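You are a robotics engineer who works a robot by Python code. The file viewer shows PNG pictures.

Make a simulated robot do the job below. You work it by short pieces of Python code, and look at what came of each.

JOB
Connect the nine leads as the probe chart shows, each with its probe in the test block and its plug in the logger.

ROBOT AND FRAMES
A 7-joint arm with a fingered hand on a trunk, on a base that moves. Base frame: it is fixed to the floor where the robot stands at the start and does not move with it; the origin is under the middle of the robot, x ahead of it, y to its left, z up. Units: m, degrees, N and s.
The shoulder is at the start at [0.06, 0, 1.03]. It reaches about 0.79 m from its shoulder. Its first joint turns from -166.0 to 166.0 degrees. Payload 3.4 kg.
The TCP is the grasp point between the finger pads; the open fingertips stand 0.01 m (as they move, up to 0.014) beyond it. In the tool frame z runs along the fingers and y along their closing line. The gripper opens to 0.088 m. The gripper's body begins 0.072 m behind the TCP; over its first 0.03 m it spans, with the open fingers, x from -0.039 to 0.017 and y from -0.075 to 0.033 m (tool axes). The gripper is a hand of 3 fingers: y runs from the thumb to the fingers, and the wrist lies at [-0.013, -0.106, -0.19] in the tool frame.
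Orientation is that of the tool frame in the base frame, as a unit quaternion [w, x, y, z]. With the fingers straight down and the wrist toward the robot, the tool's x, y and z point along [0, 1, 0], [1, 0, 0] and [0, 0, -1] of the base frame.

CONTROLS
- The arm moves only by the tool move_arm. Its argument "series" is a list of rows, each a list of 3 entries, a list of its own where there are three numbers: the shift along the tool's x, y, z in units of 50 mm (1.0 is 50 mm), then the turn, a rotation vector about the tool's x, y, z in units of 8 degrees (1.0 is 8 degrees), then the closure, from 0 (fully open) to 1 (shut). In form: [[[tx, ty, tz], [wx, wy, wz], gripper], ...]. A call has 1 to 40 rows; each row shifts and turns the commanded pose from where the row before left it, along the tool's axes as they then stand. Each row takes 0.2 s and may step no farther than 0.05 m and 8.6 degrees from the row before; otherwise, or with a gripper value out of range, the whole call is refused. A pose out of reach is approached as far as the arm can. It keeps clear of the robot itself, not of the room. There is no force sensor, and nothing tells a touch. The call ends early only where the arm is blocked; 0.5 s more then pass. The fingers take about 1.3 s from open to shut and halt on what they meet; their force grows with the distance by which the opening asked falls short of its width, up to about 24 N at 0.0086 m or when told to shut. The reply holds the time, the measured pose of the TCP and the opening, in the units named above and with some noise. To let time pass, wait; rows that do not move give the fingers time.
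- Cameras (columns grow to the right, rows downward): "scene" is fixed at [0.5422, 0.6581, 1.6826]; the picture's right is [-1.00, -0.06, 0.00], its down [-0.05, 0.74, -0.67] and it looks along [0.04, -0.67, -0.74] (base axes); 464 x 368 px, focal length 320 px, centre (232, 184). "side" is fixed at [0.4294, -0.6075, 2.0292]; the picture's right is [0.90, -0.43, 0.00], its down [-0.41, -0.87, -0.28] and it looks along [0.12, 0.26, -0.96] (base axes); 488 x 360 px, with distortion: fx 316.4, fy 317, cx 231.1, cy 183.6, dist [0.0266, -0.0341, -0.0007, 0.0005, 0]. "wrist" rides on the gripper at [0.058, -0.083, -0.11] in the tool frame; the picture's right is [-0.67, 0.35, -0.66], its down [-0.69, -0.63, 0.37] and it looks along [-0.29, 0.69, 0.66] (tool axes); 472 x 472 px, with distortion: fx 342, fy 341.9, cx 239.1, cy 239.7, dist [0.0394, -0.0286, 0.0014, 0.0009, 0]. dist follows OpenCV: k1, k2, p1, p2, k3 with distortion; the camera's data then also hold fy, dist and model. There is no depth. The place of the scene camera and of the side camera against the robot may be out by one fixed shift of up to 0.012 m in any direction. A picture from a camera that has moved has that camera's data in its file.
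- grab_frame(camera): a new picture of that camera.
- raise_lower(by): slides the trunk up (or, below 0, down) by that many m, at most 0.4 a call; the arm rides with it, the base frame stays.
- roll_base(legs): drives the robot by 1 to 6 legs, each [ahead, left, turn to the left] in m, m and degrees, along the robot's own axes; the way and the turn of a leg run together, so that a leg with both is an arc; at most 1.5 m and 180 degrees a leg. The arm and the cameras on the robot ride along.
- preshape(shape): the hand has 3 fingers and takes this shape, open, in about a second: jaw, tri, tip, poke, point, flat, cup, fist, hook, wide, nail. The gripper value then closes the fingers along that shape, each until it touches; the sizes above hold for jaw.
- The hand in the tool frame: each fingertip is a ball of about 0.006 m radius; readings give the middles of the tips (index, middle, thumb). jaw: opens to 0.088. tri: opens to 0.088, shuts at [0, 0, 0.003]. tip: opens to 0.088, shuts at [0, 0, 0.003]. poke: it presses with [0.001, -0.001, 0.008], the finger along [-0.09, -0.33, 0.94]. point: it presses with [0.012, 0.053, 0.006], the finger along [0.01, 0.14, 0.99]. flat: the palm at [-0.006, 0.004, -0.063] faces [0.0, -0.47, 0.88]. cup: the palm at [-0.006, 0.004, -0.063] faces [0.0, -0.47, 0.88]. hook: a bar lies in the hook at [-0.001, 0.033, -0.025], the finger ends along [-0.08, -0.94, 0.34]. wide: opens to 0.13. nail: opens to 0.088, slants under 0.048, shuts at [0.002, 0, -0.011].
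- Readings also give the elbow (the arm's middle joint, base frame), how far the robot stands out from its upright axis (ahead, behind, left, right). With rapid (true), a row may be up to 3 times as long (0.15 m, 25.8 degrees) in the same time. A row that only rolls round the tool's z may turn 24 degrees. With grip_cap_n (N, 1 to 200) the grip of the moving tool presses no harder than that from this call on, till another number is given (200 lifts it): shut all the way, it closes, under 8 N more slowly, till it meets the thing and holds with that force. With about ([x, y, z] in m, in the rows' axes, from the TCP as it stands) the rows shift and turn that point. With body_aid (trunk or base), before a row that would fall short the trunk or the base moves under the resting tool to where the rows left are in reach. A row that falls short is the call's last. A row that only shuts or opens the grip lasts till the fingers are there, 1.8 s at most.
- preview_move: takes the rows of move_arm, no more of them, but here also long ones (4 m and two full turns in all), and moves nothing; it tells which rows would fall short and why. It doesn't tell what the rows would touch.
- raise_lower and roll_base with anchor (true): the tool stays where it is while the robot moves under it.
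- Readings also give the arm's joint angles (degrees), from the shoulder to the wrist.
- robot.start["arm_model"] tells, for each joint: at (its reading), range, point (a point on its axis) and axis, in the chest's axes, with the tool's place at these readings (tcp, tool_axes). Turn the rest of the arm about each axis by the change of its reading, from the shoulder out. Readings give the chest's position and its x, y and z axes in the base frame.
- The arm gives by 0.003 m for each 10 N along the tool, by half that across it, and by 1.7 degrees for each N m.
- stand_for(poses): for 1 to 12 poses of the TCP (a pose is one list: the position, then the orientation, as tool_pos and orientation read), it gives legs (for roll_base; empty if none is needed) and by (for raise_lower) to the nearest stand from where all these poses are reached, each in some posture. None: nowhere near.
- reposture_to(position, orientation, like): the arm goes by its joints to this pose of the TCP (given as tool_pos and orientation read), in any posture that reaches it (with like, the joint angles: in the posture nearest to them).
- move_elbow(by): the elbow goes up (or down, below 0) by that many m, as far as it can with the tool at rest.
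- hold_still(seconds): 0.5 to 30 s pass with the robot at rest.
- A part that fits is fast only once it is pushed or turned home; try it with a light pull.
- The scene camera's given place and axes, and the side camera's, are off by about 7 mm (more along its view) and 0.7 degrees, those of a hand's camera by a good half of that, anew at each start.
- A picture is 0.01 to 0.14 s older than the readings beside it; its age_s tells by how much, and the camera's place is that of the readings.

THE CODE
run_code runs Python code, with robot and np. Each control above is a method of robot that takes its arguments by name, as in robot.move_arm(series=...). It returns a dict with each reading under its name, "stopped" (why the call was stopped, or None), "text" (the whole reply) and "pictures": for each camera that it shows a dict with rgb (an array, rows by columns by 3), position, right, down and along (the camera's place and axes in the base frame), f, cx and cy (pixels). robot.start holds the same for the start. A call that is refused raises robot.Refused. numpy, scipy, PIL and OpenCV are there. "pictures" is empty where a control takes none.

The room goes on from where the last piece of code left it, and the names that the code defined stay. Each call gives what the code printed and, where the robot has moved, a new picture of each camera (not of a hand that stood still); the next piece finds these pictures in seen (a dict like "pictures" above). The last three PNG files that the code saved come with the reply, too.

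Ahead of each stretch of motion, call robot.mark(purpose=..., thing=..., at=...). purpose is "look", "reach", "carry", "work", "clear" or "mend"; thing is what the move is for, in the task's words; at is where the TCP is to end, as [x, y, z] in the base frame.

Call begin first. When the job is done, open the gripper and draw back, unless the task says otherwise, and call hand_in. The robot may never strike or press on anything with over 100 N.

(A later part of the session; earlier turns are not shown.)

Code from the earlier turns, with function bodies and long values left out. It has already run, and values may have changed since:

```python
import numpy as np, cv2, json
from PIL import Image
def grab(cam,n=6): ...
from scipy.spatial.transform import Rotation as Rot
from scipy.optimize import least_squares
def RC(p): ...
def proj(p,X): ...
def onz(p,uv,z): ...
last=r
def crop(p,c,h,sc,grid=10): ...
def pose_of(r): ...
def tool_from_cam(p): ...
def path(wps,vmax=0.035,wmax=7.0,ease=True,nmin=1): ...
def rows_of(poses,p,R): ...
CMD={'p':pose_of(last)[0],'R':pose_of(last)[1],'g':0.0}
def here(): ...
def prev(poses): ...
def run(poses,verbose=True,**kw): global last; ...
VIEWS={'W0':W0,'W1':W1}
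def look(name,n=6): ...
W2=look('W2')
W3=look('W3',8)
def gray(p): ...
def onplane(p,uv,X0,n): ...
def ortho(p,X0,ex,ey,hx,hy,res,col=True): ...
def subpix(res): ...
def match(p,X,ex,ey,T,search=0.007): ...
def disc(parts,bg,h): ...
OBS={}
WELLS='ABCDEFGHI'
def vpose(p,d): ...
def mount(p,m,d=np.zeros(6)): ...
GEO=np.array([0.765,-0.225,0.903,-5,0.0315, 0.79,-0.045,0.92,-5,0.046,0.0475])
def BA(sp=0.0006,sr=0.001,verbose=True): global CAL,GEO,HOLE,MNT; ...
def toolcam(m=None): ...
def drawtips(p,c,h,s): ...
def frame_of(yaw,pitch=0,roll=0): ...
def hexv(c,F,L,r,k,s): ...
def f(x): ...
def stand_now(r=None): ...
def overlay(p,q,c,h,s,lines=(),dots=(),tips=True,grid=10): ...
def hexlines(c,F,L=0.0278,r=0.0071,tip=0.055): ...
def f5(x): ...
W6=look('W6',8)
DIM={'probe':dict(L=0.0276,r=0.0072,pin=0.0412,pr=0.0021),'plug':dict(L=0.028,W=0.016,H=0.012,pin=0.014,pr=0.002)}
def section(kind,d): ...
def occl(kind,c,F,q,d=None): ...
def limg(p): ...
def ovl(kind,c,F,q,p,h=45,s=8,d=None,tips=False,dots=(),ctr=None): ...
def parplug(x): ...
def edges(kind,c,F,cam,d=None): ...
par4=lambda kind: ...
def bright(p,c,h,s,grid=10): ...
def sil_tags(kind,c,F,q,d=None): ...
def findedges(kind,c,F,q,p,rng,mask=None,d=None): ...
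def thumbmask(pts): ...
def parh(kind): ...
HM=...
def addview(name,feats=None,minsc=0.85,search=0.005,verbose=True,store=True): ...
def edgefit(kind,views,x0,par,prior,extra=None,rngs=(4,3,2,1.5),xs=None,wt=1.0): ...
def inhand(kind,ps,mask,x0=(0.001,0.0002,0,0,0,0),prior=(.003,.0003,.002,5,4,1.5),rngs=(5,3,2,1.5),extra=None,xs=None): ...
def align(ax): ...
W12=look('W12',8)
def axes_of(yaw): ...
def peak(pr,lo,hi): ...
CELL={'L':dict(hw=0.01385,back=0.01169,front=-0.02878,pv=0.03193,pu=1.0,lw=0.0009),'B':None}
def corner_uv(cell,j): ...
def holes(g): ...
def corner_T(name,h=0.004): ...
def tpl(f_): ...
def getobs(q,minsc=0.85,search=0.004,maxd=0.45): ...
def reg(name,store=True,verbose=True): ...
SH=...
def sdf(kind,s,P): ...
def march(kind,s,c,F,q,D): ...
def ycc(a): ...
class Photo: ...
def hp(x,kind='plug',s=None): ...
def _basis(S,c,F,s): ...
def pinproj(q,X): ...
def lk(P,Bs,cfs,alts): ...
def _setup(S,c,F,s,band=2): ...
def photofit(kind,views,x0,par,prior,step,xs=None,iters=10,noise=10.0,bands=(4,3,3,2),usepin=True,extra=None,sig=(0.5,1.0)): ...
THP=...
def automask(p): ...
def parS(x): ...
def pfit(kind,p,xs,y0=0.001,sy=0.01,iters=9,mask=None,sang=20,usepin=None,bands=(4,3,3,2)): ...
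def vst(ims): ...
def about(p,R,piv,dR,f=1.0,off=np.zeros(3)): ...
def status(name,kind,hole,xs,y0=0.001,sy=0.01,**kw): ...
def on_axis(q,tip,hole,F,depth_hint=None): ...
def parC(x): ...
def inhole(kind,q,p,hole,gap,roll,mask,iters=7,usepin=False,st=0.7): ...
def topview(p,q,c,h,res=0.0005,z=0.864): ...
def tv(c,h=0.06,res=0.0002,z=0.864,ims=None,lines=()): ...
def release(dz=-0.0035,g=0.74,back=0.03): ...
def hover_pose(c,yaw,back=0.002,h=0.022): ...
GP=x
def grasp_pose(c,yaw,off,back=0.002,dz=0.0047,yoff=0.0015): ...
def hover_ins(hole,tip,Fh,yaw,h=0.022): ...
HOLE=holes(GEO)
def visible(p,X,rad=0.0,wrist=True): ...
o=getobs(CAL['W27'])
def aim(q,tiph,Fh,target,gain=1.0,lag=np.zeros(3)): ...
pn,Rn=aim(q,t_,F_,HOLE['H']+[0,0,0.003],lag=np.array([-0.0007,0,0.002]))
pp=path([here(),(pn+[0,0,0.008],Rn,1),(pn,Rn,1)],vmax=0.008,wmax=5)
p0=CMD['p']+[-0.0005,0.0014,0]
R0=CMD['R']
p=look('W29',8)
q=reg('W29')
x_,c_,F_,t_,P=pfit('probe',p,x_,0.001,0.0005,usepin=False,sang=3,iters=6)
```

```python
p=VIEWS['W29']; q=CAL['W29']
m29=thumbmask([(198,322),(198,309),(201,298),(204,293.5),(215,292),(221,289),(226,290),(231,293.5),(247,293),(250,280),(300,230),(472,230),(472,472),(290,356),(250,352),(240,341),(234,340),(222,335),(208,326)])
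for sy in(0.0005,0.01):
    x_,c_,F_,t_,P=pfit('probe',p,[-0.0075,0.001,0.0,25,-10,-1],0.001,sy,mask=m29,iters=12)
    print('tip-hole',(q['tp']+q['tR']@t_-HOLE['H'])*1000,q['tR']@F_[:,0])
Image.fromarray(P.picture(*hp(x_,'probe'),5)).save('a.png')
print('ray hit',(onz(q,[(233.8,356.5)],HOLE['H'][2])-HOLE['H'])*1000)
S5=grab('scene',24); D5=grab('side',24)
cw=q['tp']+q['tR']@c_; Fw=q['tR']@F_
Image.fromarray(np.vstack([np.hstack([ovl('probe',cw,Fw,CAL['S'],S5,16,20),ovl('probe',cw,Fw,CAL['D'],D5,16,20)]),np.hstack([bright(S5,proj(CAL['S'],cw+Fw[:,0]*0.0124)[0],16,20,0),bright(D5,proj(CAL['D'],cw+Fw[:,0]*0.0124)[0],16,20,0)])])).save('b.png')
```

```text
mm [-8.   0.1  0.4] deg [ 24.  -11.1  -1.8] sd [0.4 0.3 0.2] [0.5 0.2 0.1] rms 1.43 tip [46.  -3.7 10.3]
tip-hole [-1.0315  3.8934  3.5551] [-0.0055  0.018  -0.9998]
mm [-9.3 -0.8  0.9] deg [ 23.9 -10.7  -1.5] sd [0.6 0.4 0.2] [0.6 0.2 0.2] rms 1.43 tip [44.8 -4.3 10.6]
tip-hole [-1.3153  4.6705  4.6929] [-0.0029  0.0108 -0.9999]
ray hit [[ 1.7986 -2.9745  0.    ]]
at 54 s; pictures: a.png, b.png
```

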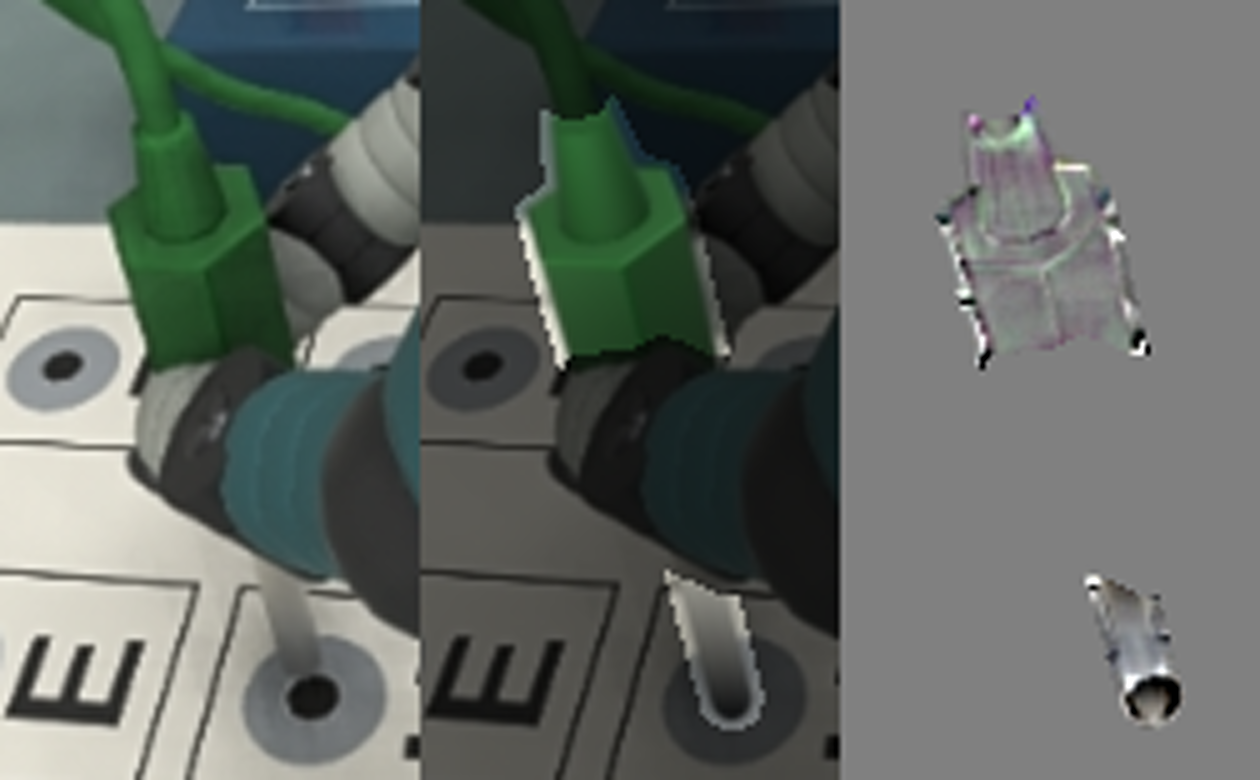

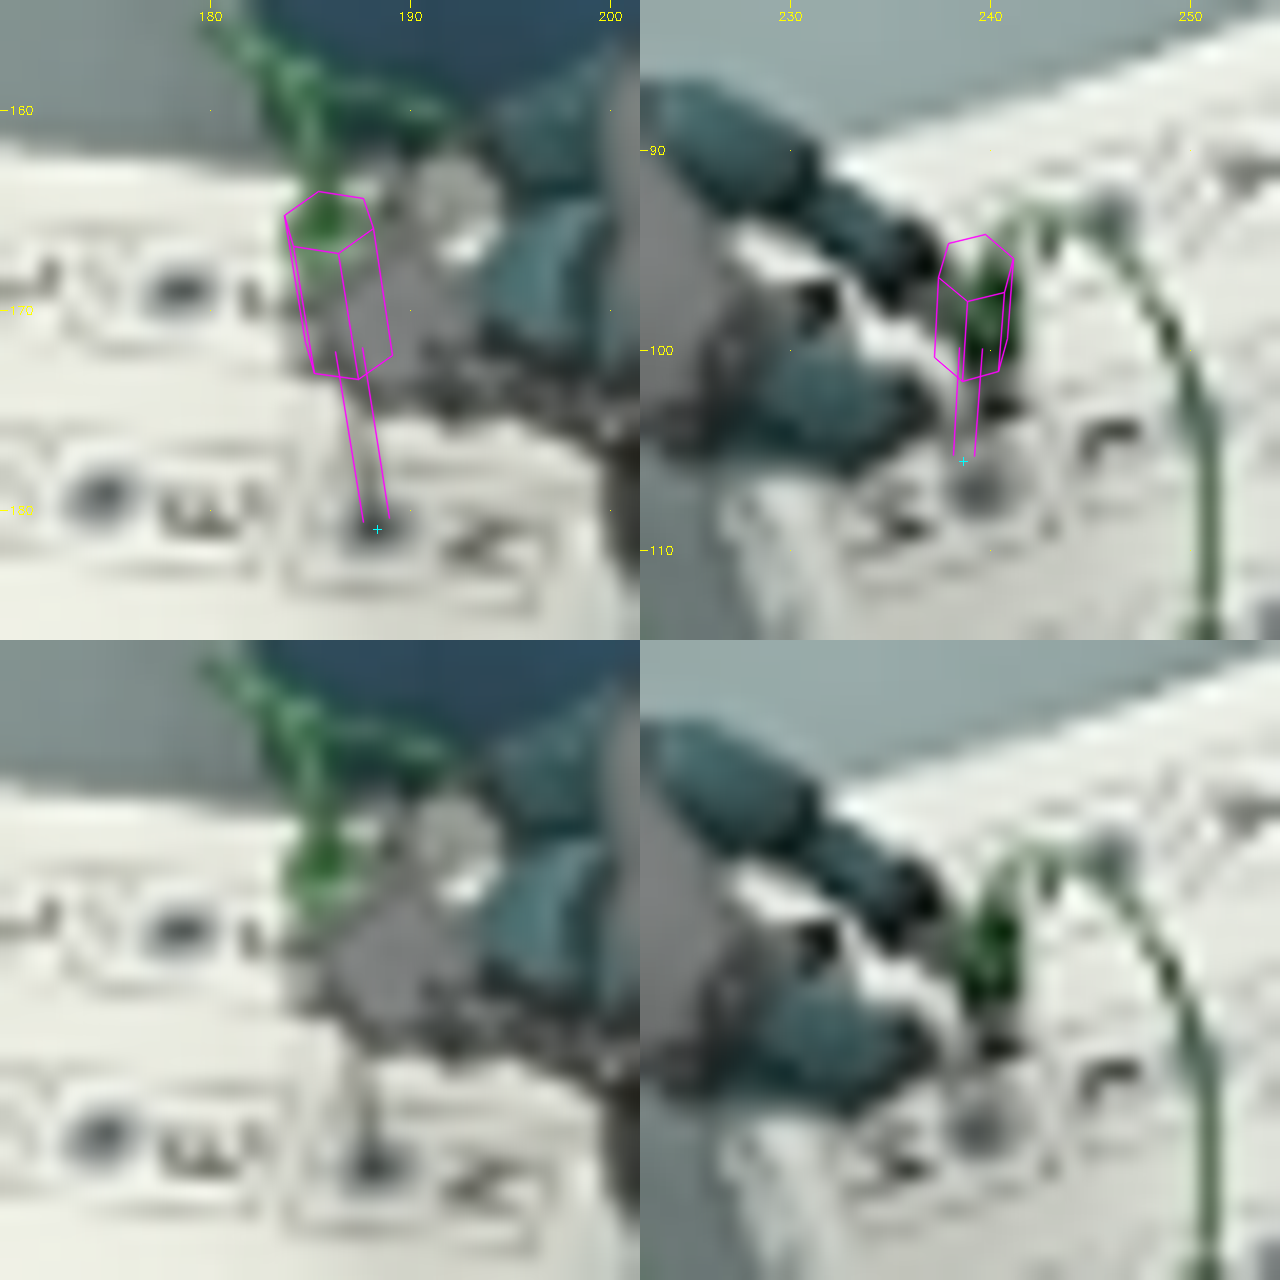

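```python
robot.mark(purpose='mend',thing='probe of the green lead into well H',at=(CMD['p']+[-0.002,0.005,0.002]).round(3).tolist())
Image.fromarray(bright(VIEWS['W29'],(233,354),14,25)).save('c.png')
p0=CMD['p'].copy(); R0=CMD['R']
run([(p0+[0,0,0.004],R0,1),(p0+[-0.0022,0.0052,0.0045],R0,1)],grip_cap_n=24)
p=look('W30',10); q=reg('W30'); print(last['fingertips'])
Image.fromarray(np.hstack([bright(p,(222,320),65,6),bright(p,(233,354),13,30)])).save('a.png')
print(proj(q,HOLE['H']))
```

```text
[2 rows] t=55.5 stop=None pos=[ 0.7347 -0.0331  0.9824] err_mm=[ 0.  -0.9 -1.7] err_deg=[-0.14 -0.13  0.05] gap=0.006 J=[-75.7, 49.4, -69.3, 104.8, -28.7, 37.4, 163.3] cz=1.0292
W30 cam in tool [ 0.0594 -0.0825 -0.1102] rot diff [ 0.01  0.11 -0.05]
W30 reg 33 feats {'Bk1': 0.58, 'F': 0.57, 'H': 0.52} d [ 2.1  0.3 -0.5] [-0.06  0.03  0.08] sd [0.1 0.1 0.2] tp-cmd [ 2.3 -1.2 -1. ]
[[0.0011, 0.0072, 0.0038], [-0.0074, -0.0009, -0.0498], [-0.0004, -0.0061, 0.0013]]
[[233.2641 355.7754]]
at 55 s; pictures: scene, wrist, side, c.png, a.png
```

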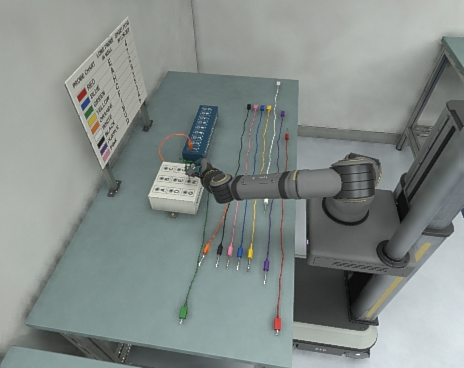

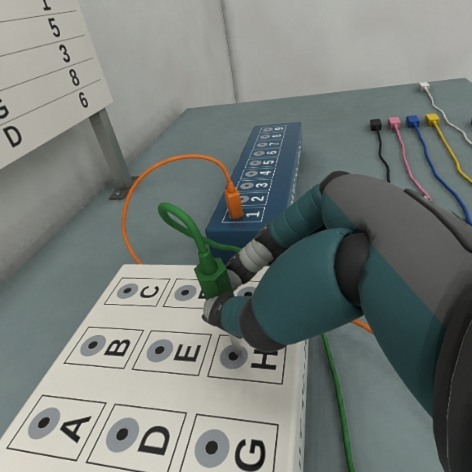

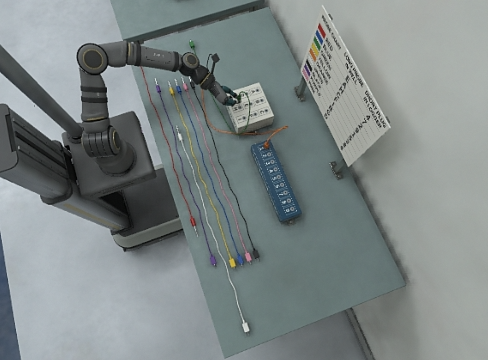

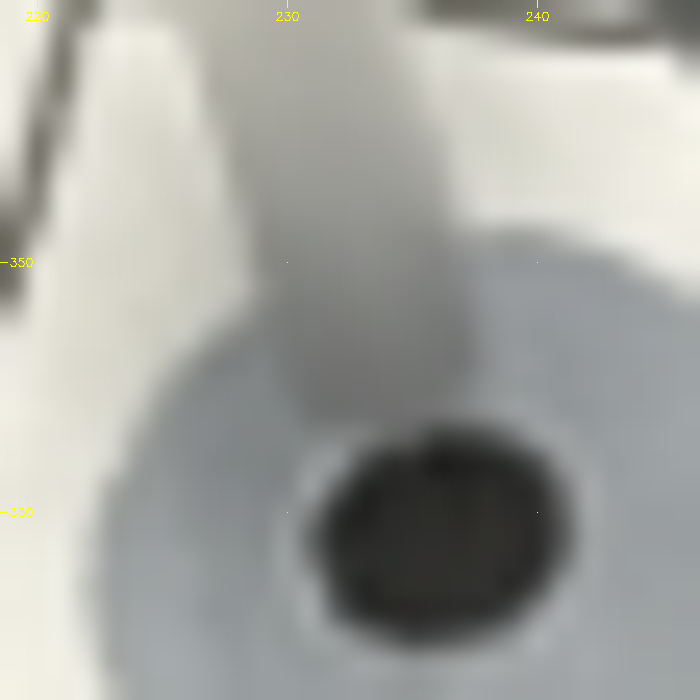

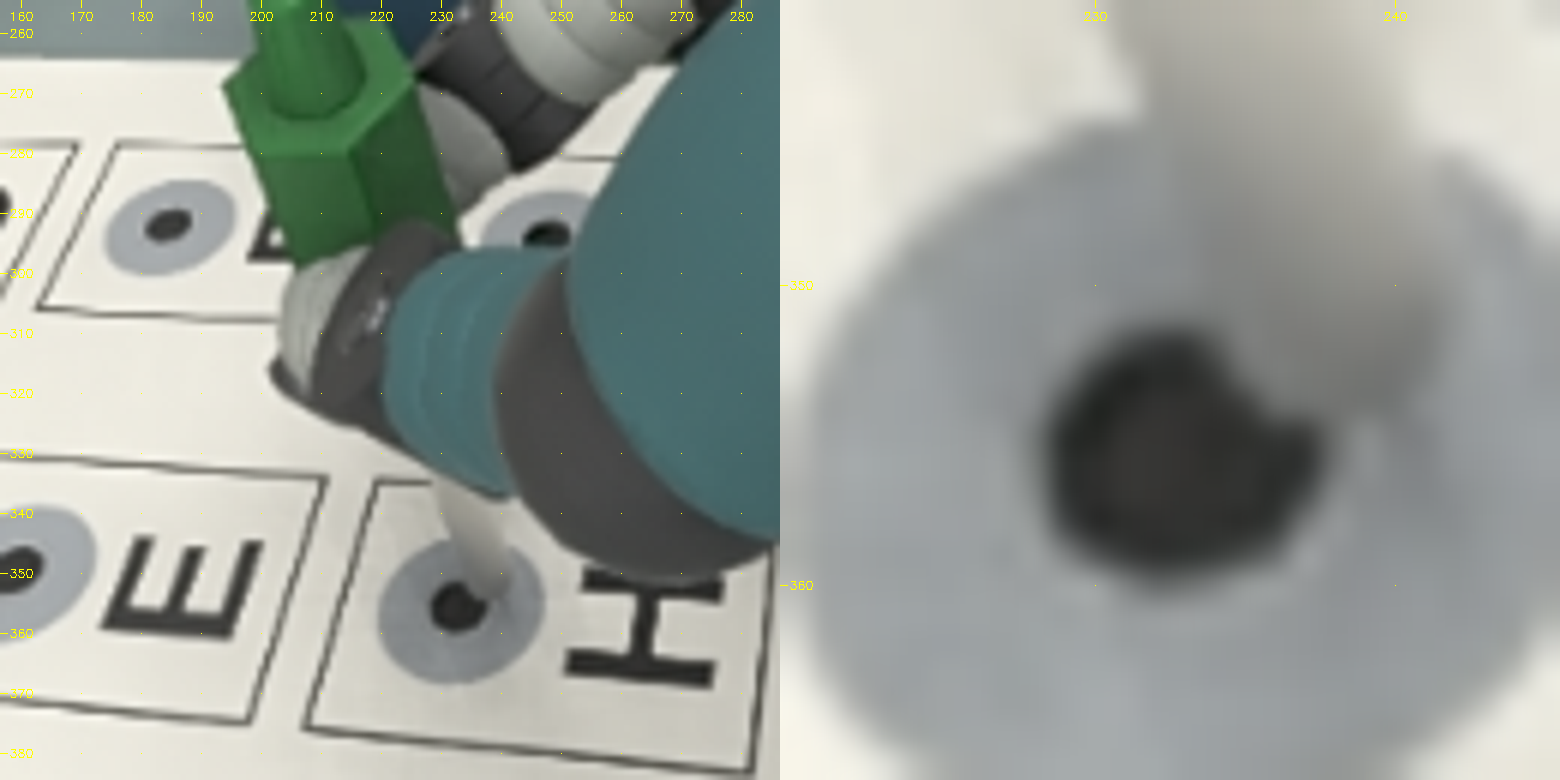

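```python
def blocktex(qw,P):
    """relative brightness of the block's top under each pixel of patch P (qw: camera in the world)"""
    D=P.D@RC(P.q)@RC(qw).T; t=(HOLE['E'][2]-qw['position'][2])/D[:,2]; X=qw['position']+D*t[:,None]
    eu,ev=axes_of(GEO[8]); T=np.ones(len(X)); c=CELL['B']; Cb=np.zeros(len(X))
    for w in WELLS:
        u=(X-HOLE[w])@eu; v=(X-HOLE[w])@ev; r=np.hypot(u,v)
        dd=np.maximum(np.abs(v)-c['hw'],np.abs(u-(c['back']+c['front'])/2)-(c['back']-c['front'])/2)
        T=T*(1-0.8*np.clip((0.0004-np.abs(dd))/0.00025+.5,0,1)); a=np.clip((0.0081-r)/0.00025+.5,0,1); T=T*(1-0.36*a); b=np.clip((0.00285-r)/0.00025+.5,0,1); T=T*(1-0.75*b); Cb+=a*(1-0.5*b)
    return P.down(T.reshape(*P.sh,1).astype(np.float32),0.4)[...,0],P.down(Cb.reshape(*P.sh,1).astype(np.float32),1.0)[...,0]
BGQ={'q':None}
def _setup(S,c,F,s,band=2):
    Bs=S.basis(c,F,s); al=Bs[0][...,0]; k=cv2.getStructuringElement(cv2.MORPH_ELLIPSE,(2*band+1,2*band+1))
    ins=cv2.dilate((al>0.3).astype(np.uint8),k); bad=np.zeros_like(ins)
    if S.mask is not None: bad|=S.mask[S.y0:S.y1,S.x0:S.x1]
    ring=[c+F@[-s['L']/2-s['Lr']-dx,r*np.cos(a),r*np.sin(a)] for dx,r in((0.0012,0.0021),(0.007,0.004),(0.016,0.009)) for a in np.linspace(0,6.28,12)]
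    cv2.fillPoly(bad,[(cv2.convexHull((proj(S.q,ring)-[S.x0,S.y0]).astype(np.float32))+.5).astype(np.int32)],1)
    if not S.usepin: bad|=cv2.dilate((S.part==2).astype(np.uint8),k)
    ok=((ins==0)&(bad==0)).astype(np.float64); G_=((1,1),(2.5,1e-2),(6,1e-4))
    inp=lambda A,o: sum(cv2.GaussianBlur(A*o,(0,0),g)*w for g,w in G_)/(sum(cv2.GaussianBlur(o,(0,0),g)*w for g,w in G_)+1e-12)
    S.bg=np.stack([inp(S.I[...,ch],ok) for ch in range(3)],-1)
    if BGQ['q'] is not None and S.usepin:
        if not hasattr(S,'tex'): S.tex=blocktex(BGQ['q'],S)
        T,Cb=S.tex; low=(np.arange(S.y0,S.y1)>325)[:,None]&np.ones_like(ok,bool); o2=ok*(T>0.55)*(np.hypot(*np.gradient(T))<0.06)
        S.bg[low,0]=(inp(S.I[...,0]/T,o2)*T)[low]
        for ch,kk in((1,9),(2,-5)): S.bg[low,ch]=(inp(S.I[...,ch]-kk*Cb,ok)+kk*Cb)[low]
    S.use=(ins>0)&(bad==0); S.w=np.ones((S.use.sum(),3))
    for _ in range(3):
        r=S.resid(Bs,raw=True); S.w=1/np.sqrt(1+(r/(2.0*band))**2)
    return Bs
Photo.setup=_setup
def sdf(kind,s,P):
    x,y,z=P[...,0],P[...,1],P[...,2]; rho=s['rho']
    ax=np.abs(x)-s['L']/2+rho
    if kind=='plug':
        ay=np.abs(y)-s['W']/2+rho; az=np.abs(z)-s['H']/2+rho
        b=np.sqrt(np.maximum(ax,0)**2+np.maximum(ay,0)**2+np.maximum(az,0)**2)+np.minimum(np.maximum(ax,np.maximum(ay,az)),0)-rho
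    else:
        ap=s['r']*0.8660254; h=np.maximum(np.abs(z),0.8660254*np.abs(y)+0.5*np.abs(z))-ap+rho
        b=np.sqrt(np.maximum(ax,0)**2+np.maximum(h,0)**2)+np.minimum(np.maximum(ax,h),0)-rho
    rr=np.sqrt(y*y+z*z); t=(-x-s['L']/2)/s['Lr']
    a1=rr-(s['r0']+(s['r1']-s['r0'])*np.clip(t,0,1)); a2=np.maximum((t-1)*s['Lr'],x)
    c=np.sqrt(np.maximum(a1,0)**2+np.maximum(a2,0)**2)+np.minimum(np.maximum(a1,a2),0)
    e=x-(s['L']/2+s['pin']); p=np.maximum(np.maximum(rr-s['pr'],np.maximum(e,-x)),(rr-s['pr']*0.5+e*0.5)/1.118)
    return b,c,p
# calibrate the probe on the bench views, where its place is known from several sides
for k in('W2','W3','W23','W24','W6'): reg(k,store=False,verbose=False)
nm=['L','r','r0','r1','Lr','pin','pr']
def parP(x):
    s=dict(SH['probe'],**dict(zip(nm,x[:7]))); z=x[7]
    return [(np.r_[x[8:10],z],frame_of(x[10]),s)]*2+[(np.r_[x[11:13],z],frame_of(x[13]),s)]*3
vs=[(CAL['W2'],W2,automask(W2)|thumbmask([(178,326),(210,318),(230,380),(176,360)])),(CAL['W3'],W3,None),(CAL['W6'],W6,None),(CAL['W23'],VIEWS['W23'],thumbmask([(183,338),(186,322),(194,312),(212,309),(250,308),(250,372),(226,365),(196,349)])),(CAL['W24'],VIEWS['W24'],thumbmask([(183,338),(186,322),(194,312),(212,309),(250,308),(250,372),(226,367),(196,352)]))]
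xa=edgefit('probe',vs[:2],[0.634,-0.380,0.865,-95.5],par4('probe'),[.003,.003,.002,3])[0]; xb=edgefit('probe',vs[2:],GP,par4('probe'),[.003,.003,.002,3])[0]; print(xa,xb)
x0_=np.r_[0.0278,0.0073,0.0039,0.0024,0.0101,0.0412,0.0023,xb[2],xa[[0,1,3]],xb[[0,1,3]]]
x,sd_,e,PH=photofit('probe',vs,x0_,parP,[.002]*7+[.003,.003,.003,3,.003,.003,3],[.0003]*7+[.0002,.0002,.0002,.5,.0002,.0002,.5],iters=6)
print((x[:7]*1000).round(2),(sd_[:7]*1000).round(2),x[7:],e); xP=x
Image.fromarray(vst([PH[i].picture(*parP(x)[i],4) for i in(1,2)])).save('a.png')
```

```text
[  0.6323  -0.3791   0.8652 -95.7812] [  0.6248  -0.3765   0.8659 -95.2092]
[27.79  7.46  3.97  2.4  10.4  39.14  2.73] [0.08 0.03 0.08 0.06 0.15 0.38 0.08] [  0.8661   0.6316  -0.3778 -95.1847   0.6245  -0.3762 -95.7371] 1.2691048531710174
at 55 s; pictures: a.png
```

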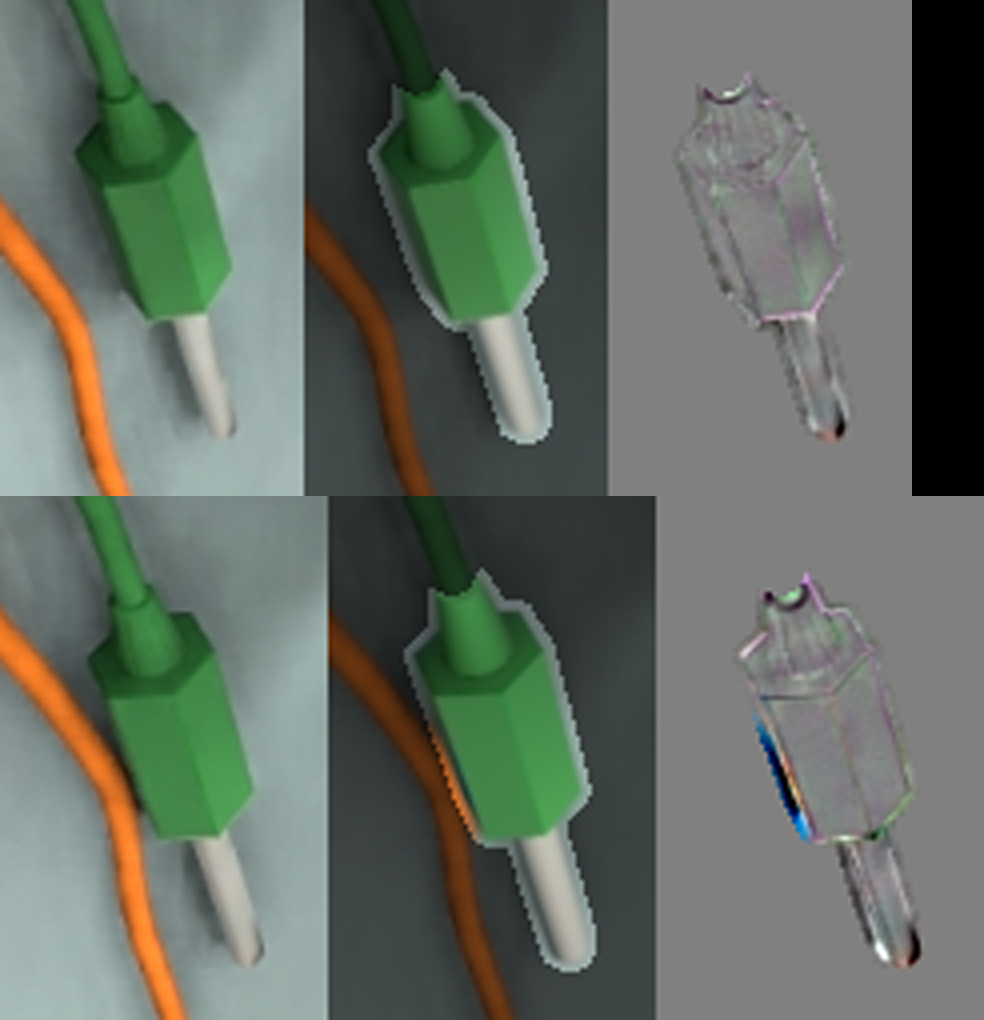

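```python
SH['probe'].update(L=0.0279,r=0.00748,r0=0.00395,r1=0.0024,Lr=0.0102,pin=0.040,pr=0.0025); DIM['probe'].update(L=0.0279,r=0.00745,pin=0.040,pr=0.0025); ZT=0.8595
def automask(p):
    """thumb outline from W12, shifted by where the thumb's end joint is; base stays"""
    res=cv2.matchTemplate(gray(p)[286:362,180:250],gray(W12)[305:333,200:224].copy(),cv2.TM_CCOEFF_NORMED); _,s_,_,l=cv2.minMaxLoc(res); d=np.array(l)-[20,19]
    w=np.clip((262-THP[:,0])/50,0.3,1.15)[:,None]; p['thumb']=(d,round(s_,2))
    return thumbmask(THP+d*w+.5)
def pstat(name,kind,hole,xs,y0=0.002,sy=0.01,**kw):
    p=VIEWS[name]; q=CAL[name]; BGQ['q']=q if kind=='probe' else None
    x,c,F,tip,P=pfit(kind,p,xs,y0,sy,**kw); BGQ['q']=None
    tw=q['tp']+q['tR']@tip; d=tw-q['position']; d/=np.linalg.norm(d); e=tw-HOLE[hole]
    print(' ',name,'tip-hole',(e*1000).round(1),'axis',(q['tR']@F[:,0]).round(3),'sight line meets top at',((e-d*e[2]/d[2])[:2]*1000).round(1),'thumb',p.get('thumb'))
    return x,c,F,tip,P
ims=[]
for k,xs in(('W27',[.002,.003,-.001,19,-10,0]),('W28',[.002,.003,-.001,20,-10,0]),('W29',[-.004,.003,-.001,24,-10,0]),('W30',[-.003,.003,-.001,26,-15,2])):
    x_,c_,F_,t_,P=pstat(k,'probe','H',xs,iters=12)
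    if k in('W29','W30'): ims.append(P.picture(*hp(x_,'probe'),4))
Image.fromarray(vst(ims)).save('a.png')
```

```text
mm [ 2.1  3.  -0.6] deg [ 21.4 -11.4  -2.3] sd [0.8 0.6 0.3] [0.7 0.2 0.3] rms 1.33 tip [55.  -1.1  9.4]
  W27 tip-hole [-7.1  2.9 18.3] axis [-0.176  0.117 -0.977] sight line meets top at [-6.2 -6.6] thumb (array([ 1, -3]), 0.91)
mm [ 1.3  2.6 -0.4] deg [ 22.3 -10.8  -1.8] sd [0.6 0.5 0.2] [0.5 0.2 0.2] rms 1.27 tip [54.3 -1.   9.1]
  W28 tip-hole [ 0.7 -2.1  2.6] axis [-0.002  0.014 -1.   ] sight line meets top at [ 1.3 -3.9] thumb (array([ 1, -3]), 0.92)
mm [-5.6  2.8 -1.1] deg [23.4 -8.9  0.3] sd [0.6 0.5 0.3] [0.6 0.2 0.2] rms 1.29 tip [47.7  1.4  7.1]
  W29 tip-hole [ 1.  -1.9  2.7] axis [ 0.011 -0.03  -0.999] sight line meets top at [ 1.6 -3.9] thumb (array([  6, -10]), 0.92)
mm [-4.3  2.3 -0.8] deg [ 18.5 -10.2   3.5] sd [0.6 0.4 0.2] [0.5 0.2 0.2] rms 1.3 tip [48.7  3.9  9.1]
  W30 tip-hole [-4.2  1.   3.9] axis [-0.036 -0.078 -0.996] sight line meets top at [-3.3 -1.7] thumb (array([ 8, -8]), 0.89)
at 55 s; pictures: a.png
```

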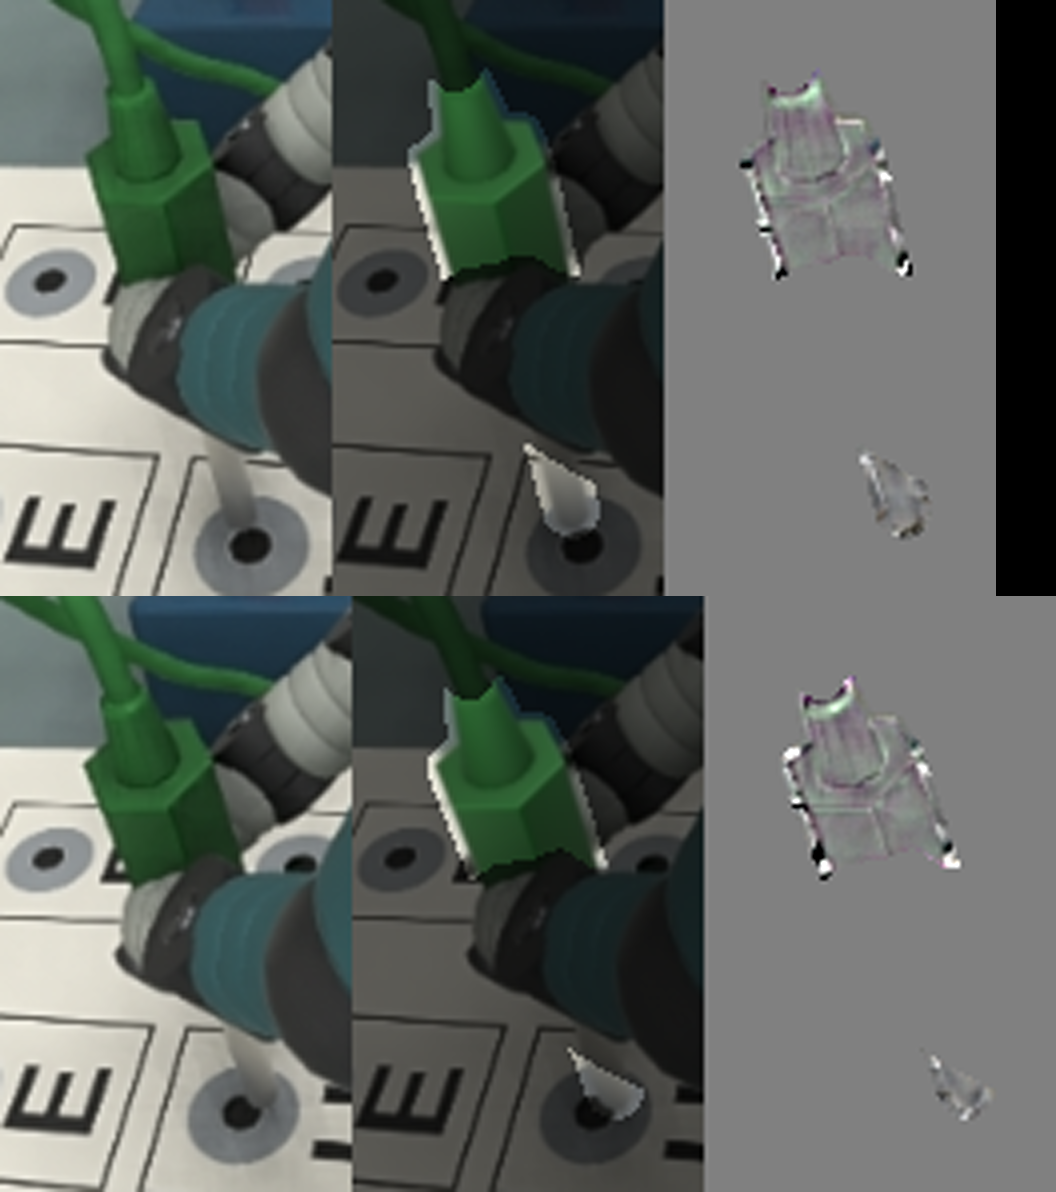

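```python
q=CAL['W30']
pn,Rn=aim(q,t_,F_,HOLE['H']+[0,0,0.0045],0.9); print(pn-CMD['p'])
pp=path([here(),(pn,Rn,1)],vmax=0.004,wmax=3); prev(pp+[(pn+[0,0,-0.01*k],Rn,1) for k in range(1,6)]); run(pp)
def status(name,kind,hole,xs,**kw):
    look(name,10); q=reg(name,verbose=False); print(' tp-cmd',((q['tp']-CMD['p'])*1000).round(1))
    x,c,F,tip,P=pstat(name,kind,hole,xs,**kw)
    a=P.picture(*hp(x,kind),4); b=ovl(kind,c,F,toolcam(),VIEWS[name],60,5,None,False,[q['tR'].T@(HOLE[hole]-q['tp'])],np.array([218,315]))
    h=max(a.shape[0],b.shape[0]); Image.fromarray(np.hstack([np.pad(i,((0,h-i.shape[0]),(0,0),(0,0))) for i in(a,b)])).save('a.png')
    return q,x,c,F,tip
q,x_,c_,F_,t_=status('W31','probe','H',x_)
```

```text
[ 0.0025 -0.0046  0.0009]
every row is in reach
fingertips at the last pose, as now bent (base frame): [[0.739, -0.046, 0.934], [0.695, -0.026, 0.957], [0.74, -0.033, 0.933]]
[2 rows] t=56.4 stop=None pos=[ 0.7386 -0.038   0.9847] err_mm=[ 1.4 -1.2 -0.4] err_deg=[-0.19  0.07  0.03] gap=0.0065 J=[-75.3, 48.4, -70.6, 105.3, -25.0, 34.7, 161.9] cz=1.0291
W31 cam in tool [ 0.0584 -0.084  -0.1102] rot diff [-0.05  0.    0.03]
 tp-cmd [ 2.9 -1.1 -0.1]
mm [-5.6  3.2 -1.5] deg [27.4 -9.6  0.7] sd [0.6 0.5 0.3] [0.6 0.4 0.4] rms 1.41 tip [47.6  1.7  7.4]
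  W31 tip-hole [2.4 1.9 6.8] axis [ 0.029  0.044 -0.999] sight line meets top at [ 4.2 -2.3] thumb (array([  4, -11]), 0.94)
at 57 s; pictures: scene, wrist, side, a.png
```

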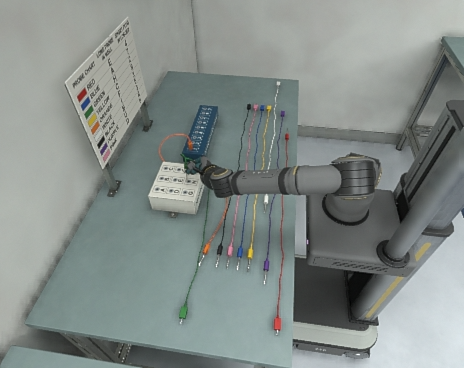

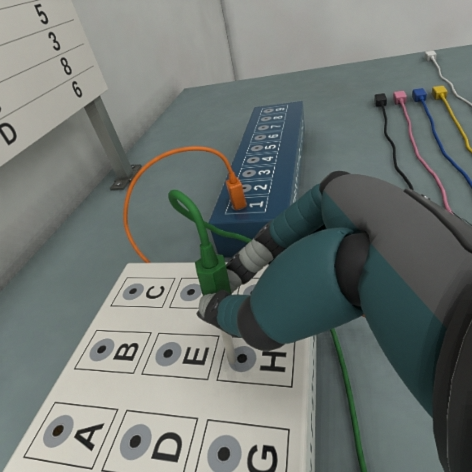

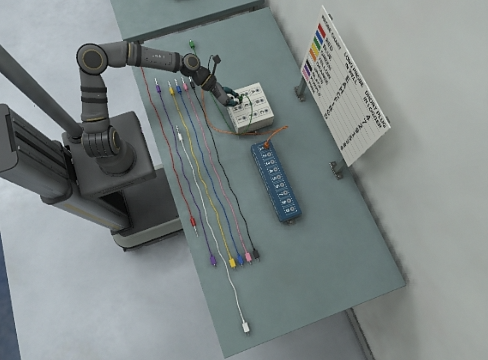

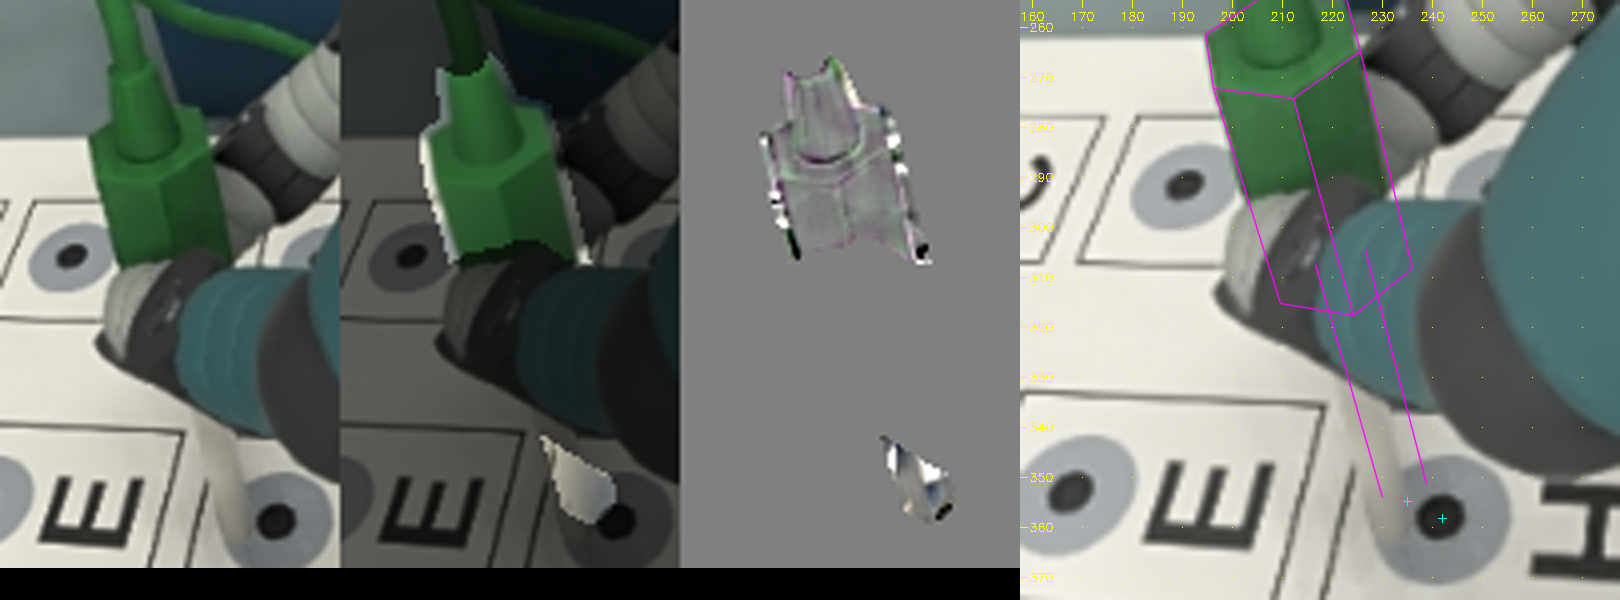

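```python
p0=CMD['p']+[-0.001,-0.0005,0.0005]; R0=CMD['R']
run([(p0,R0,1),(p0,R0,1)],grip_cap_n=12)
p=look('W32',10); q=reg('W32',verbose=False); print(last['fingertips'])
Image.fromarray(np.hstack([bright(VIEWS['W31'],(222,315),65,6),bright(p,(222,315),65,6)])).save('a.png')
```

```text
[2 rows] t=57.5 stop=None pos=[ 0.7365 -0.0386  0.9857] err_mm=[ 0.3 -1.3  0.1] err_deg=[-0.14  0.06  0.18] gap=0.0061 J=[-76.2, 49.3, -72.2, 105.7, -22.5, 34.1, 159.9] cz=1.0288
W32 cam in tool [ 0.0583 -0.0836 -0.1112] rot diff [0.07 0.05 0.08]
[[0.0007, 0.0089, 0.0033], [-0.0074, -0.0009, -0.0498], [0.0012, -0.0066, 0.0022]]
at 58 s; pictures: scene, wrist, side, a.png
```

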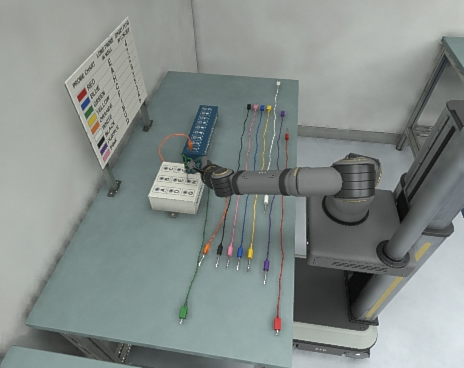

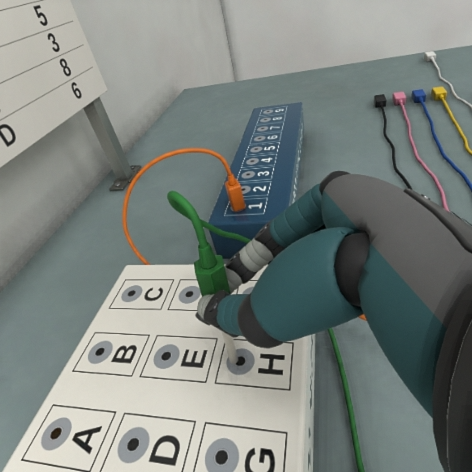

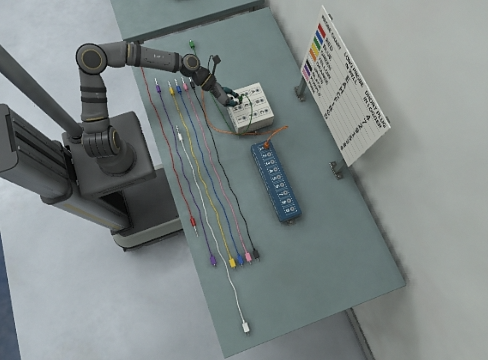

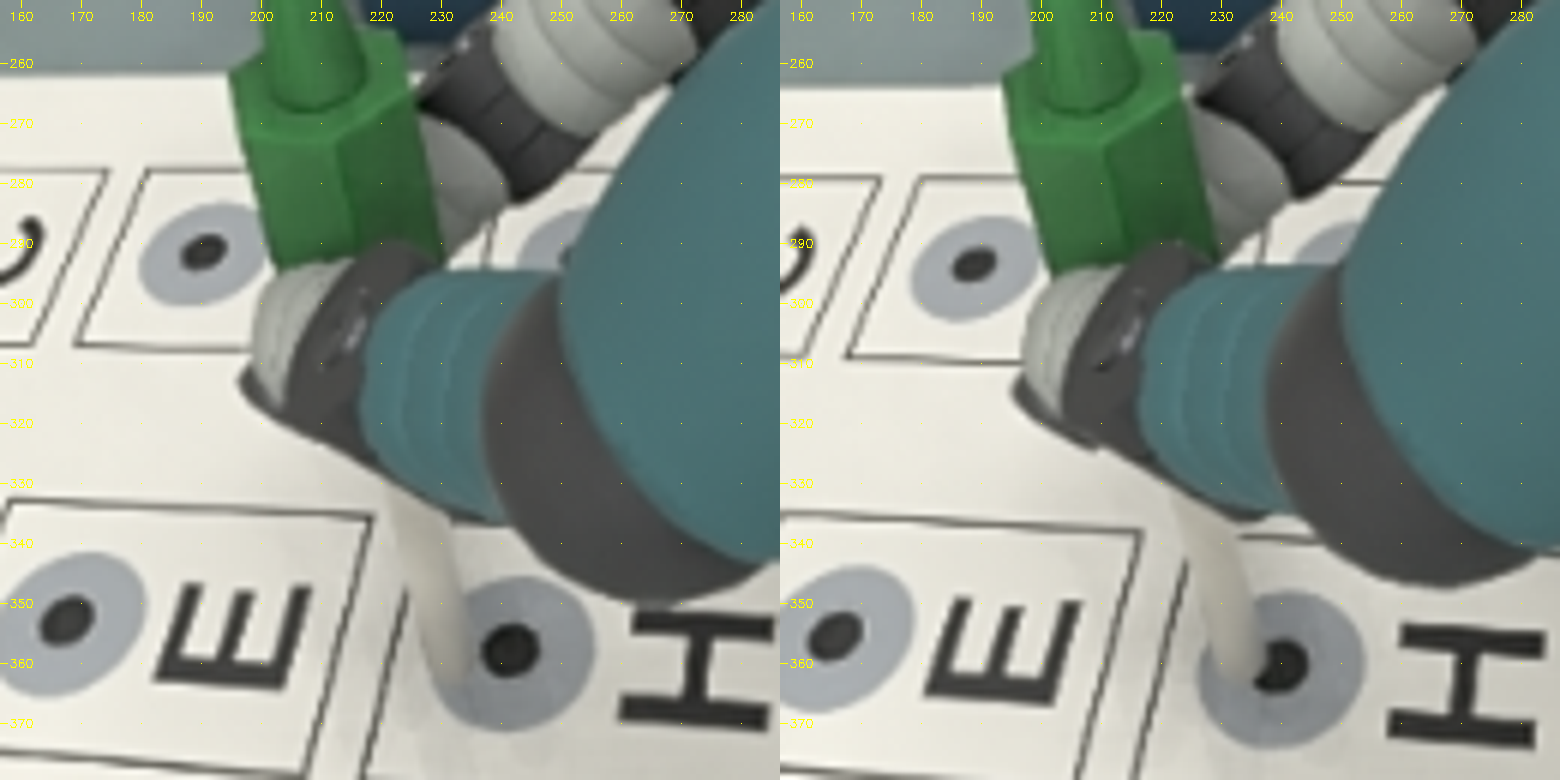

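```python
THP=np.array([(192,335),(189.5,326),(191,316),(194,307.5),(199,303.5),(208,301.5),(213,298.5),(218,297.3),(222,298.7),(226,300.5),(236,300.5),(246,298),(249,280),(300,230),(472,230),(472,472),(290,358),(256,355),(243,348),(234,348.5),(222,344),(205,338.5)])
def init_from(kind,rear_uv,tip_uv,roll,y=0.0028):
    """start pose from the middle of the rear face and the pin's end in the picture"""
    qt=toolcam(); s=SH[kind]
    def r(x):
        c,F,_=hp(np.r_[x[0],y,x[1],roll,x[2],x[3]],kind); return np.r_[proj(qt,c-F[:,0]*s['L']/2)[0]-rear_uv,proj(qt,c+F[:,0]*(s['L']/2+s['pin']))[0]-tip_uv]
    x=least_squares(r,[0,0,0,0],x_scale=[.001,.001,1,1]).x; return np.r_[x[0],y,x[1],roll,x[2],x[3]]
ims=[]
for k,a,b in(('W31',(209,262),(231.5,361.5)),('W32',(207.5,262),(233.2,361.5))):
    xs=init_from('probe',a,b,28); print(xs)
    x_,c_,F_,t_,P=pstat(k,'probe','H',xs,iters=10,bands=(3,2)); ims.append(P.picture(*hp(x_,'probe'),4))
Image.fromarray(vst(ims)).save('a.png')
```

```text
[ -0.0054   0.0028  -0.0021  28.     -11.0536  -3.447 ]
mm [-6.8  1.6 -1.2] deg [ 25.9 -10.5  -3. ] sd [0.5 0.4 0.2] [0.6 0.3 0.3] rms 1.34 tip [46.2 -3.3  7.6]
  W31 tip-hole [3.3 6.8 8.2] axis [ 0.045  0.106 -0.993] sight line meets top at [5.5 2. ] thumb (array([  4, -11]), 0.94)
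[ -0.0053   0.0028  -0.0024  28.     -12.3175  -2.826 ]
mm [-6.1  1.9 -1.7] deg [ 27.5 -11.6  -2.1] sd [0.6 0.5 0.3] [0.7 0.3 0.2] rms 1.34 tip [46.8 -2.5  8.3]
  W32 tip-hole [1.4 5.1 8.4] axis [ 0.023  0.101 -0.995] sight line meets top at [3.7 0.2] thumb (array([  3, -10]), 0.95)
at 58 s; pictures: a.png
```

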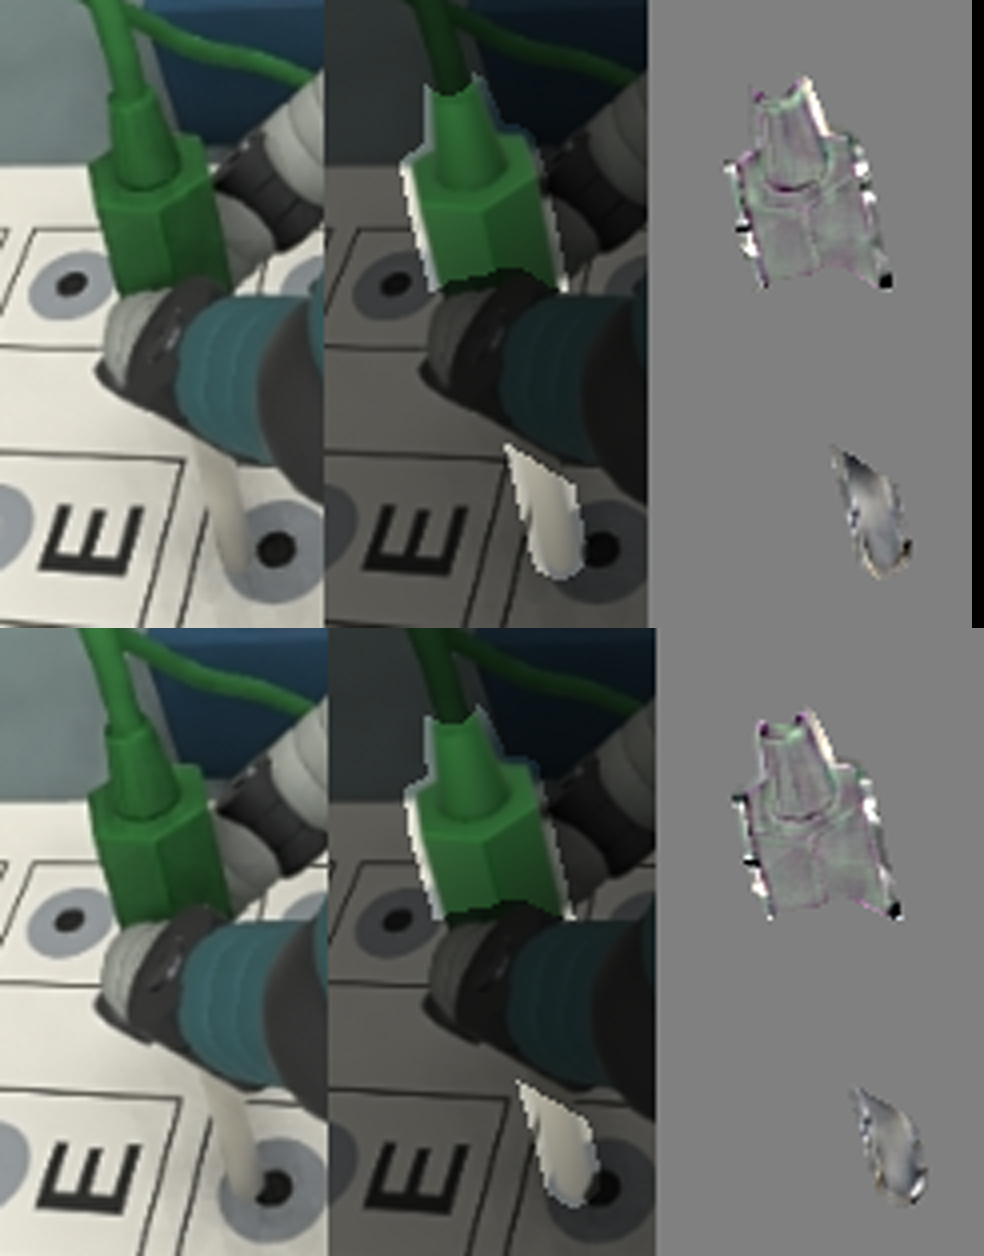

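```python
x_,c_,F_,t_,P=pstat('W32','probe','H',x_,y0=0.0026,sy=0.0004,iters=4,bands=(2,))
q=CAL['W32']
pn,Rn=aim(q,t_,F_,HOLE['H']+[0,0,0.004],1.0,lag=np.array([0,0,0.0008])); print(pn-CMD['p'])
pp=path([here(),(pn,Rn,1)],vmax=0.003,wmax=2.5); prev(pp+[(pn+[0,0,-0.01*k],Rn,1) for k in range(1,6)]); run(pp)
q,x_,c_,F_,t_=status('W33','probe','H',x_,y0=0.0026,sy=0.0005)
```

```text
mm [-5.4  2.5 -1.9] deg [ 28.  -11.8  -2.2] sd [0.4 0.3 0.2] [0.8 0.2 0.2] rms 1.34 tip [47.4 -2.2  8.1]
  W32 tip-hole [1.6 4.7 7.8] axis [ 0.021  0.106 -0.994] sight line meets top at [3.6 0.2] thumb (array([  3, -10]), 0.95)
[-0.0005  0.0006 -0.0045]
every row is in reach
fingertips at the last pose, as now bent (base frame): [[0.737, -0.047, 0.931], [0.694, -0.024, 0.953], [0.741, -0.032, 0.93]]
[4 rows] t=59.0 stop=None pos=[ 0.736  -0.0371  0.9824] err_mm=[ 0.3 -0.3  1.4] err_deg=[-0.34  0.05  0.04] gap=0.0061 J=[-78.4, 58.4, -75.7, 105.0, -16.1, 34.3, 155.3] cz=1.0287
W33 cam in tool [ 0.0585 -0.0824 -0.1083] rot diff [0.01 0.04 0.18]
 tp-cmd [ 2.5 -1.   0.5]
mm [-5.2  2.6 -2. ] deg [ 29.4 -11.7  -0.5] sd [0.5 0.3 0.2] [0.7 0.2 0.2] rms 1.26 tip [47.6 -0.7  8.4]
  W33 tip-hole [-0.8 -0.9  3.4] axis [-0.011 -0.026 -1.   ] sight line meets top at [ 0.1 -3.4] thumb (array([  3, -10]), 0.94)
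at 59 s; pictures: scene, wrist, side, a.png
```

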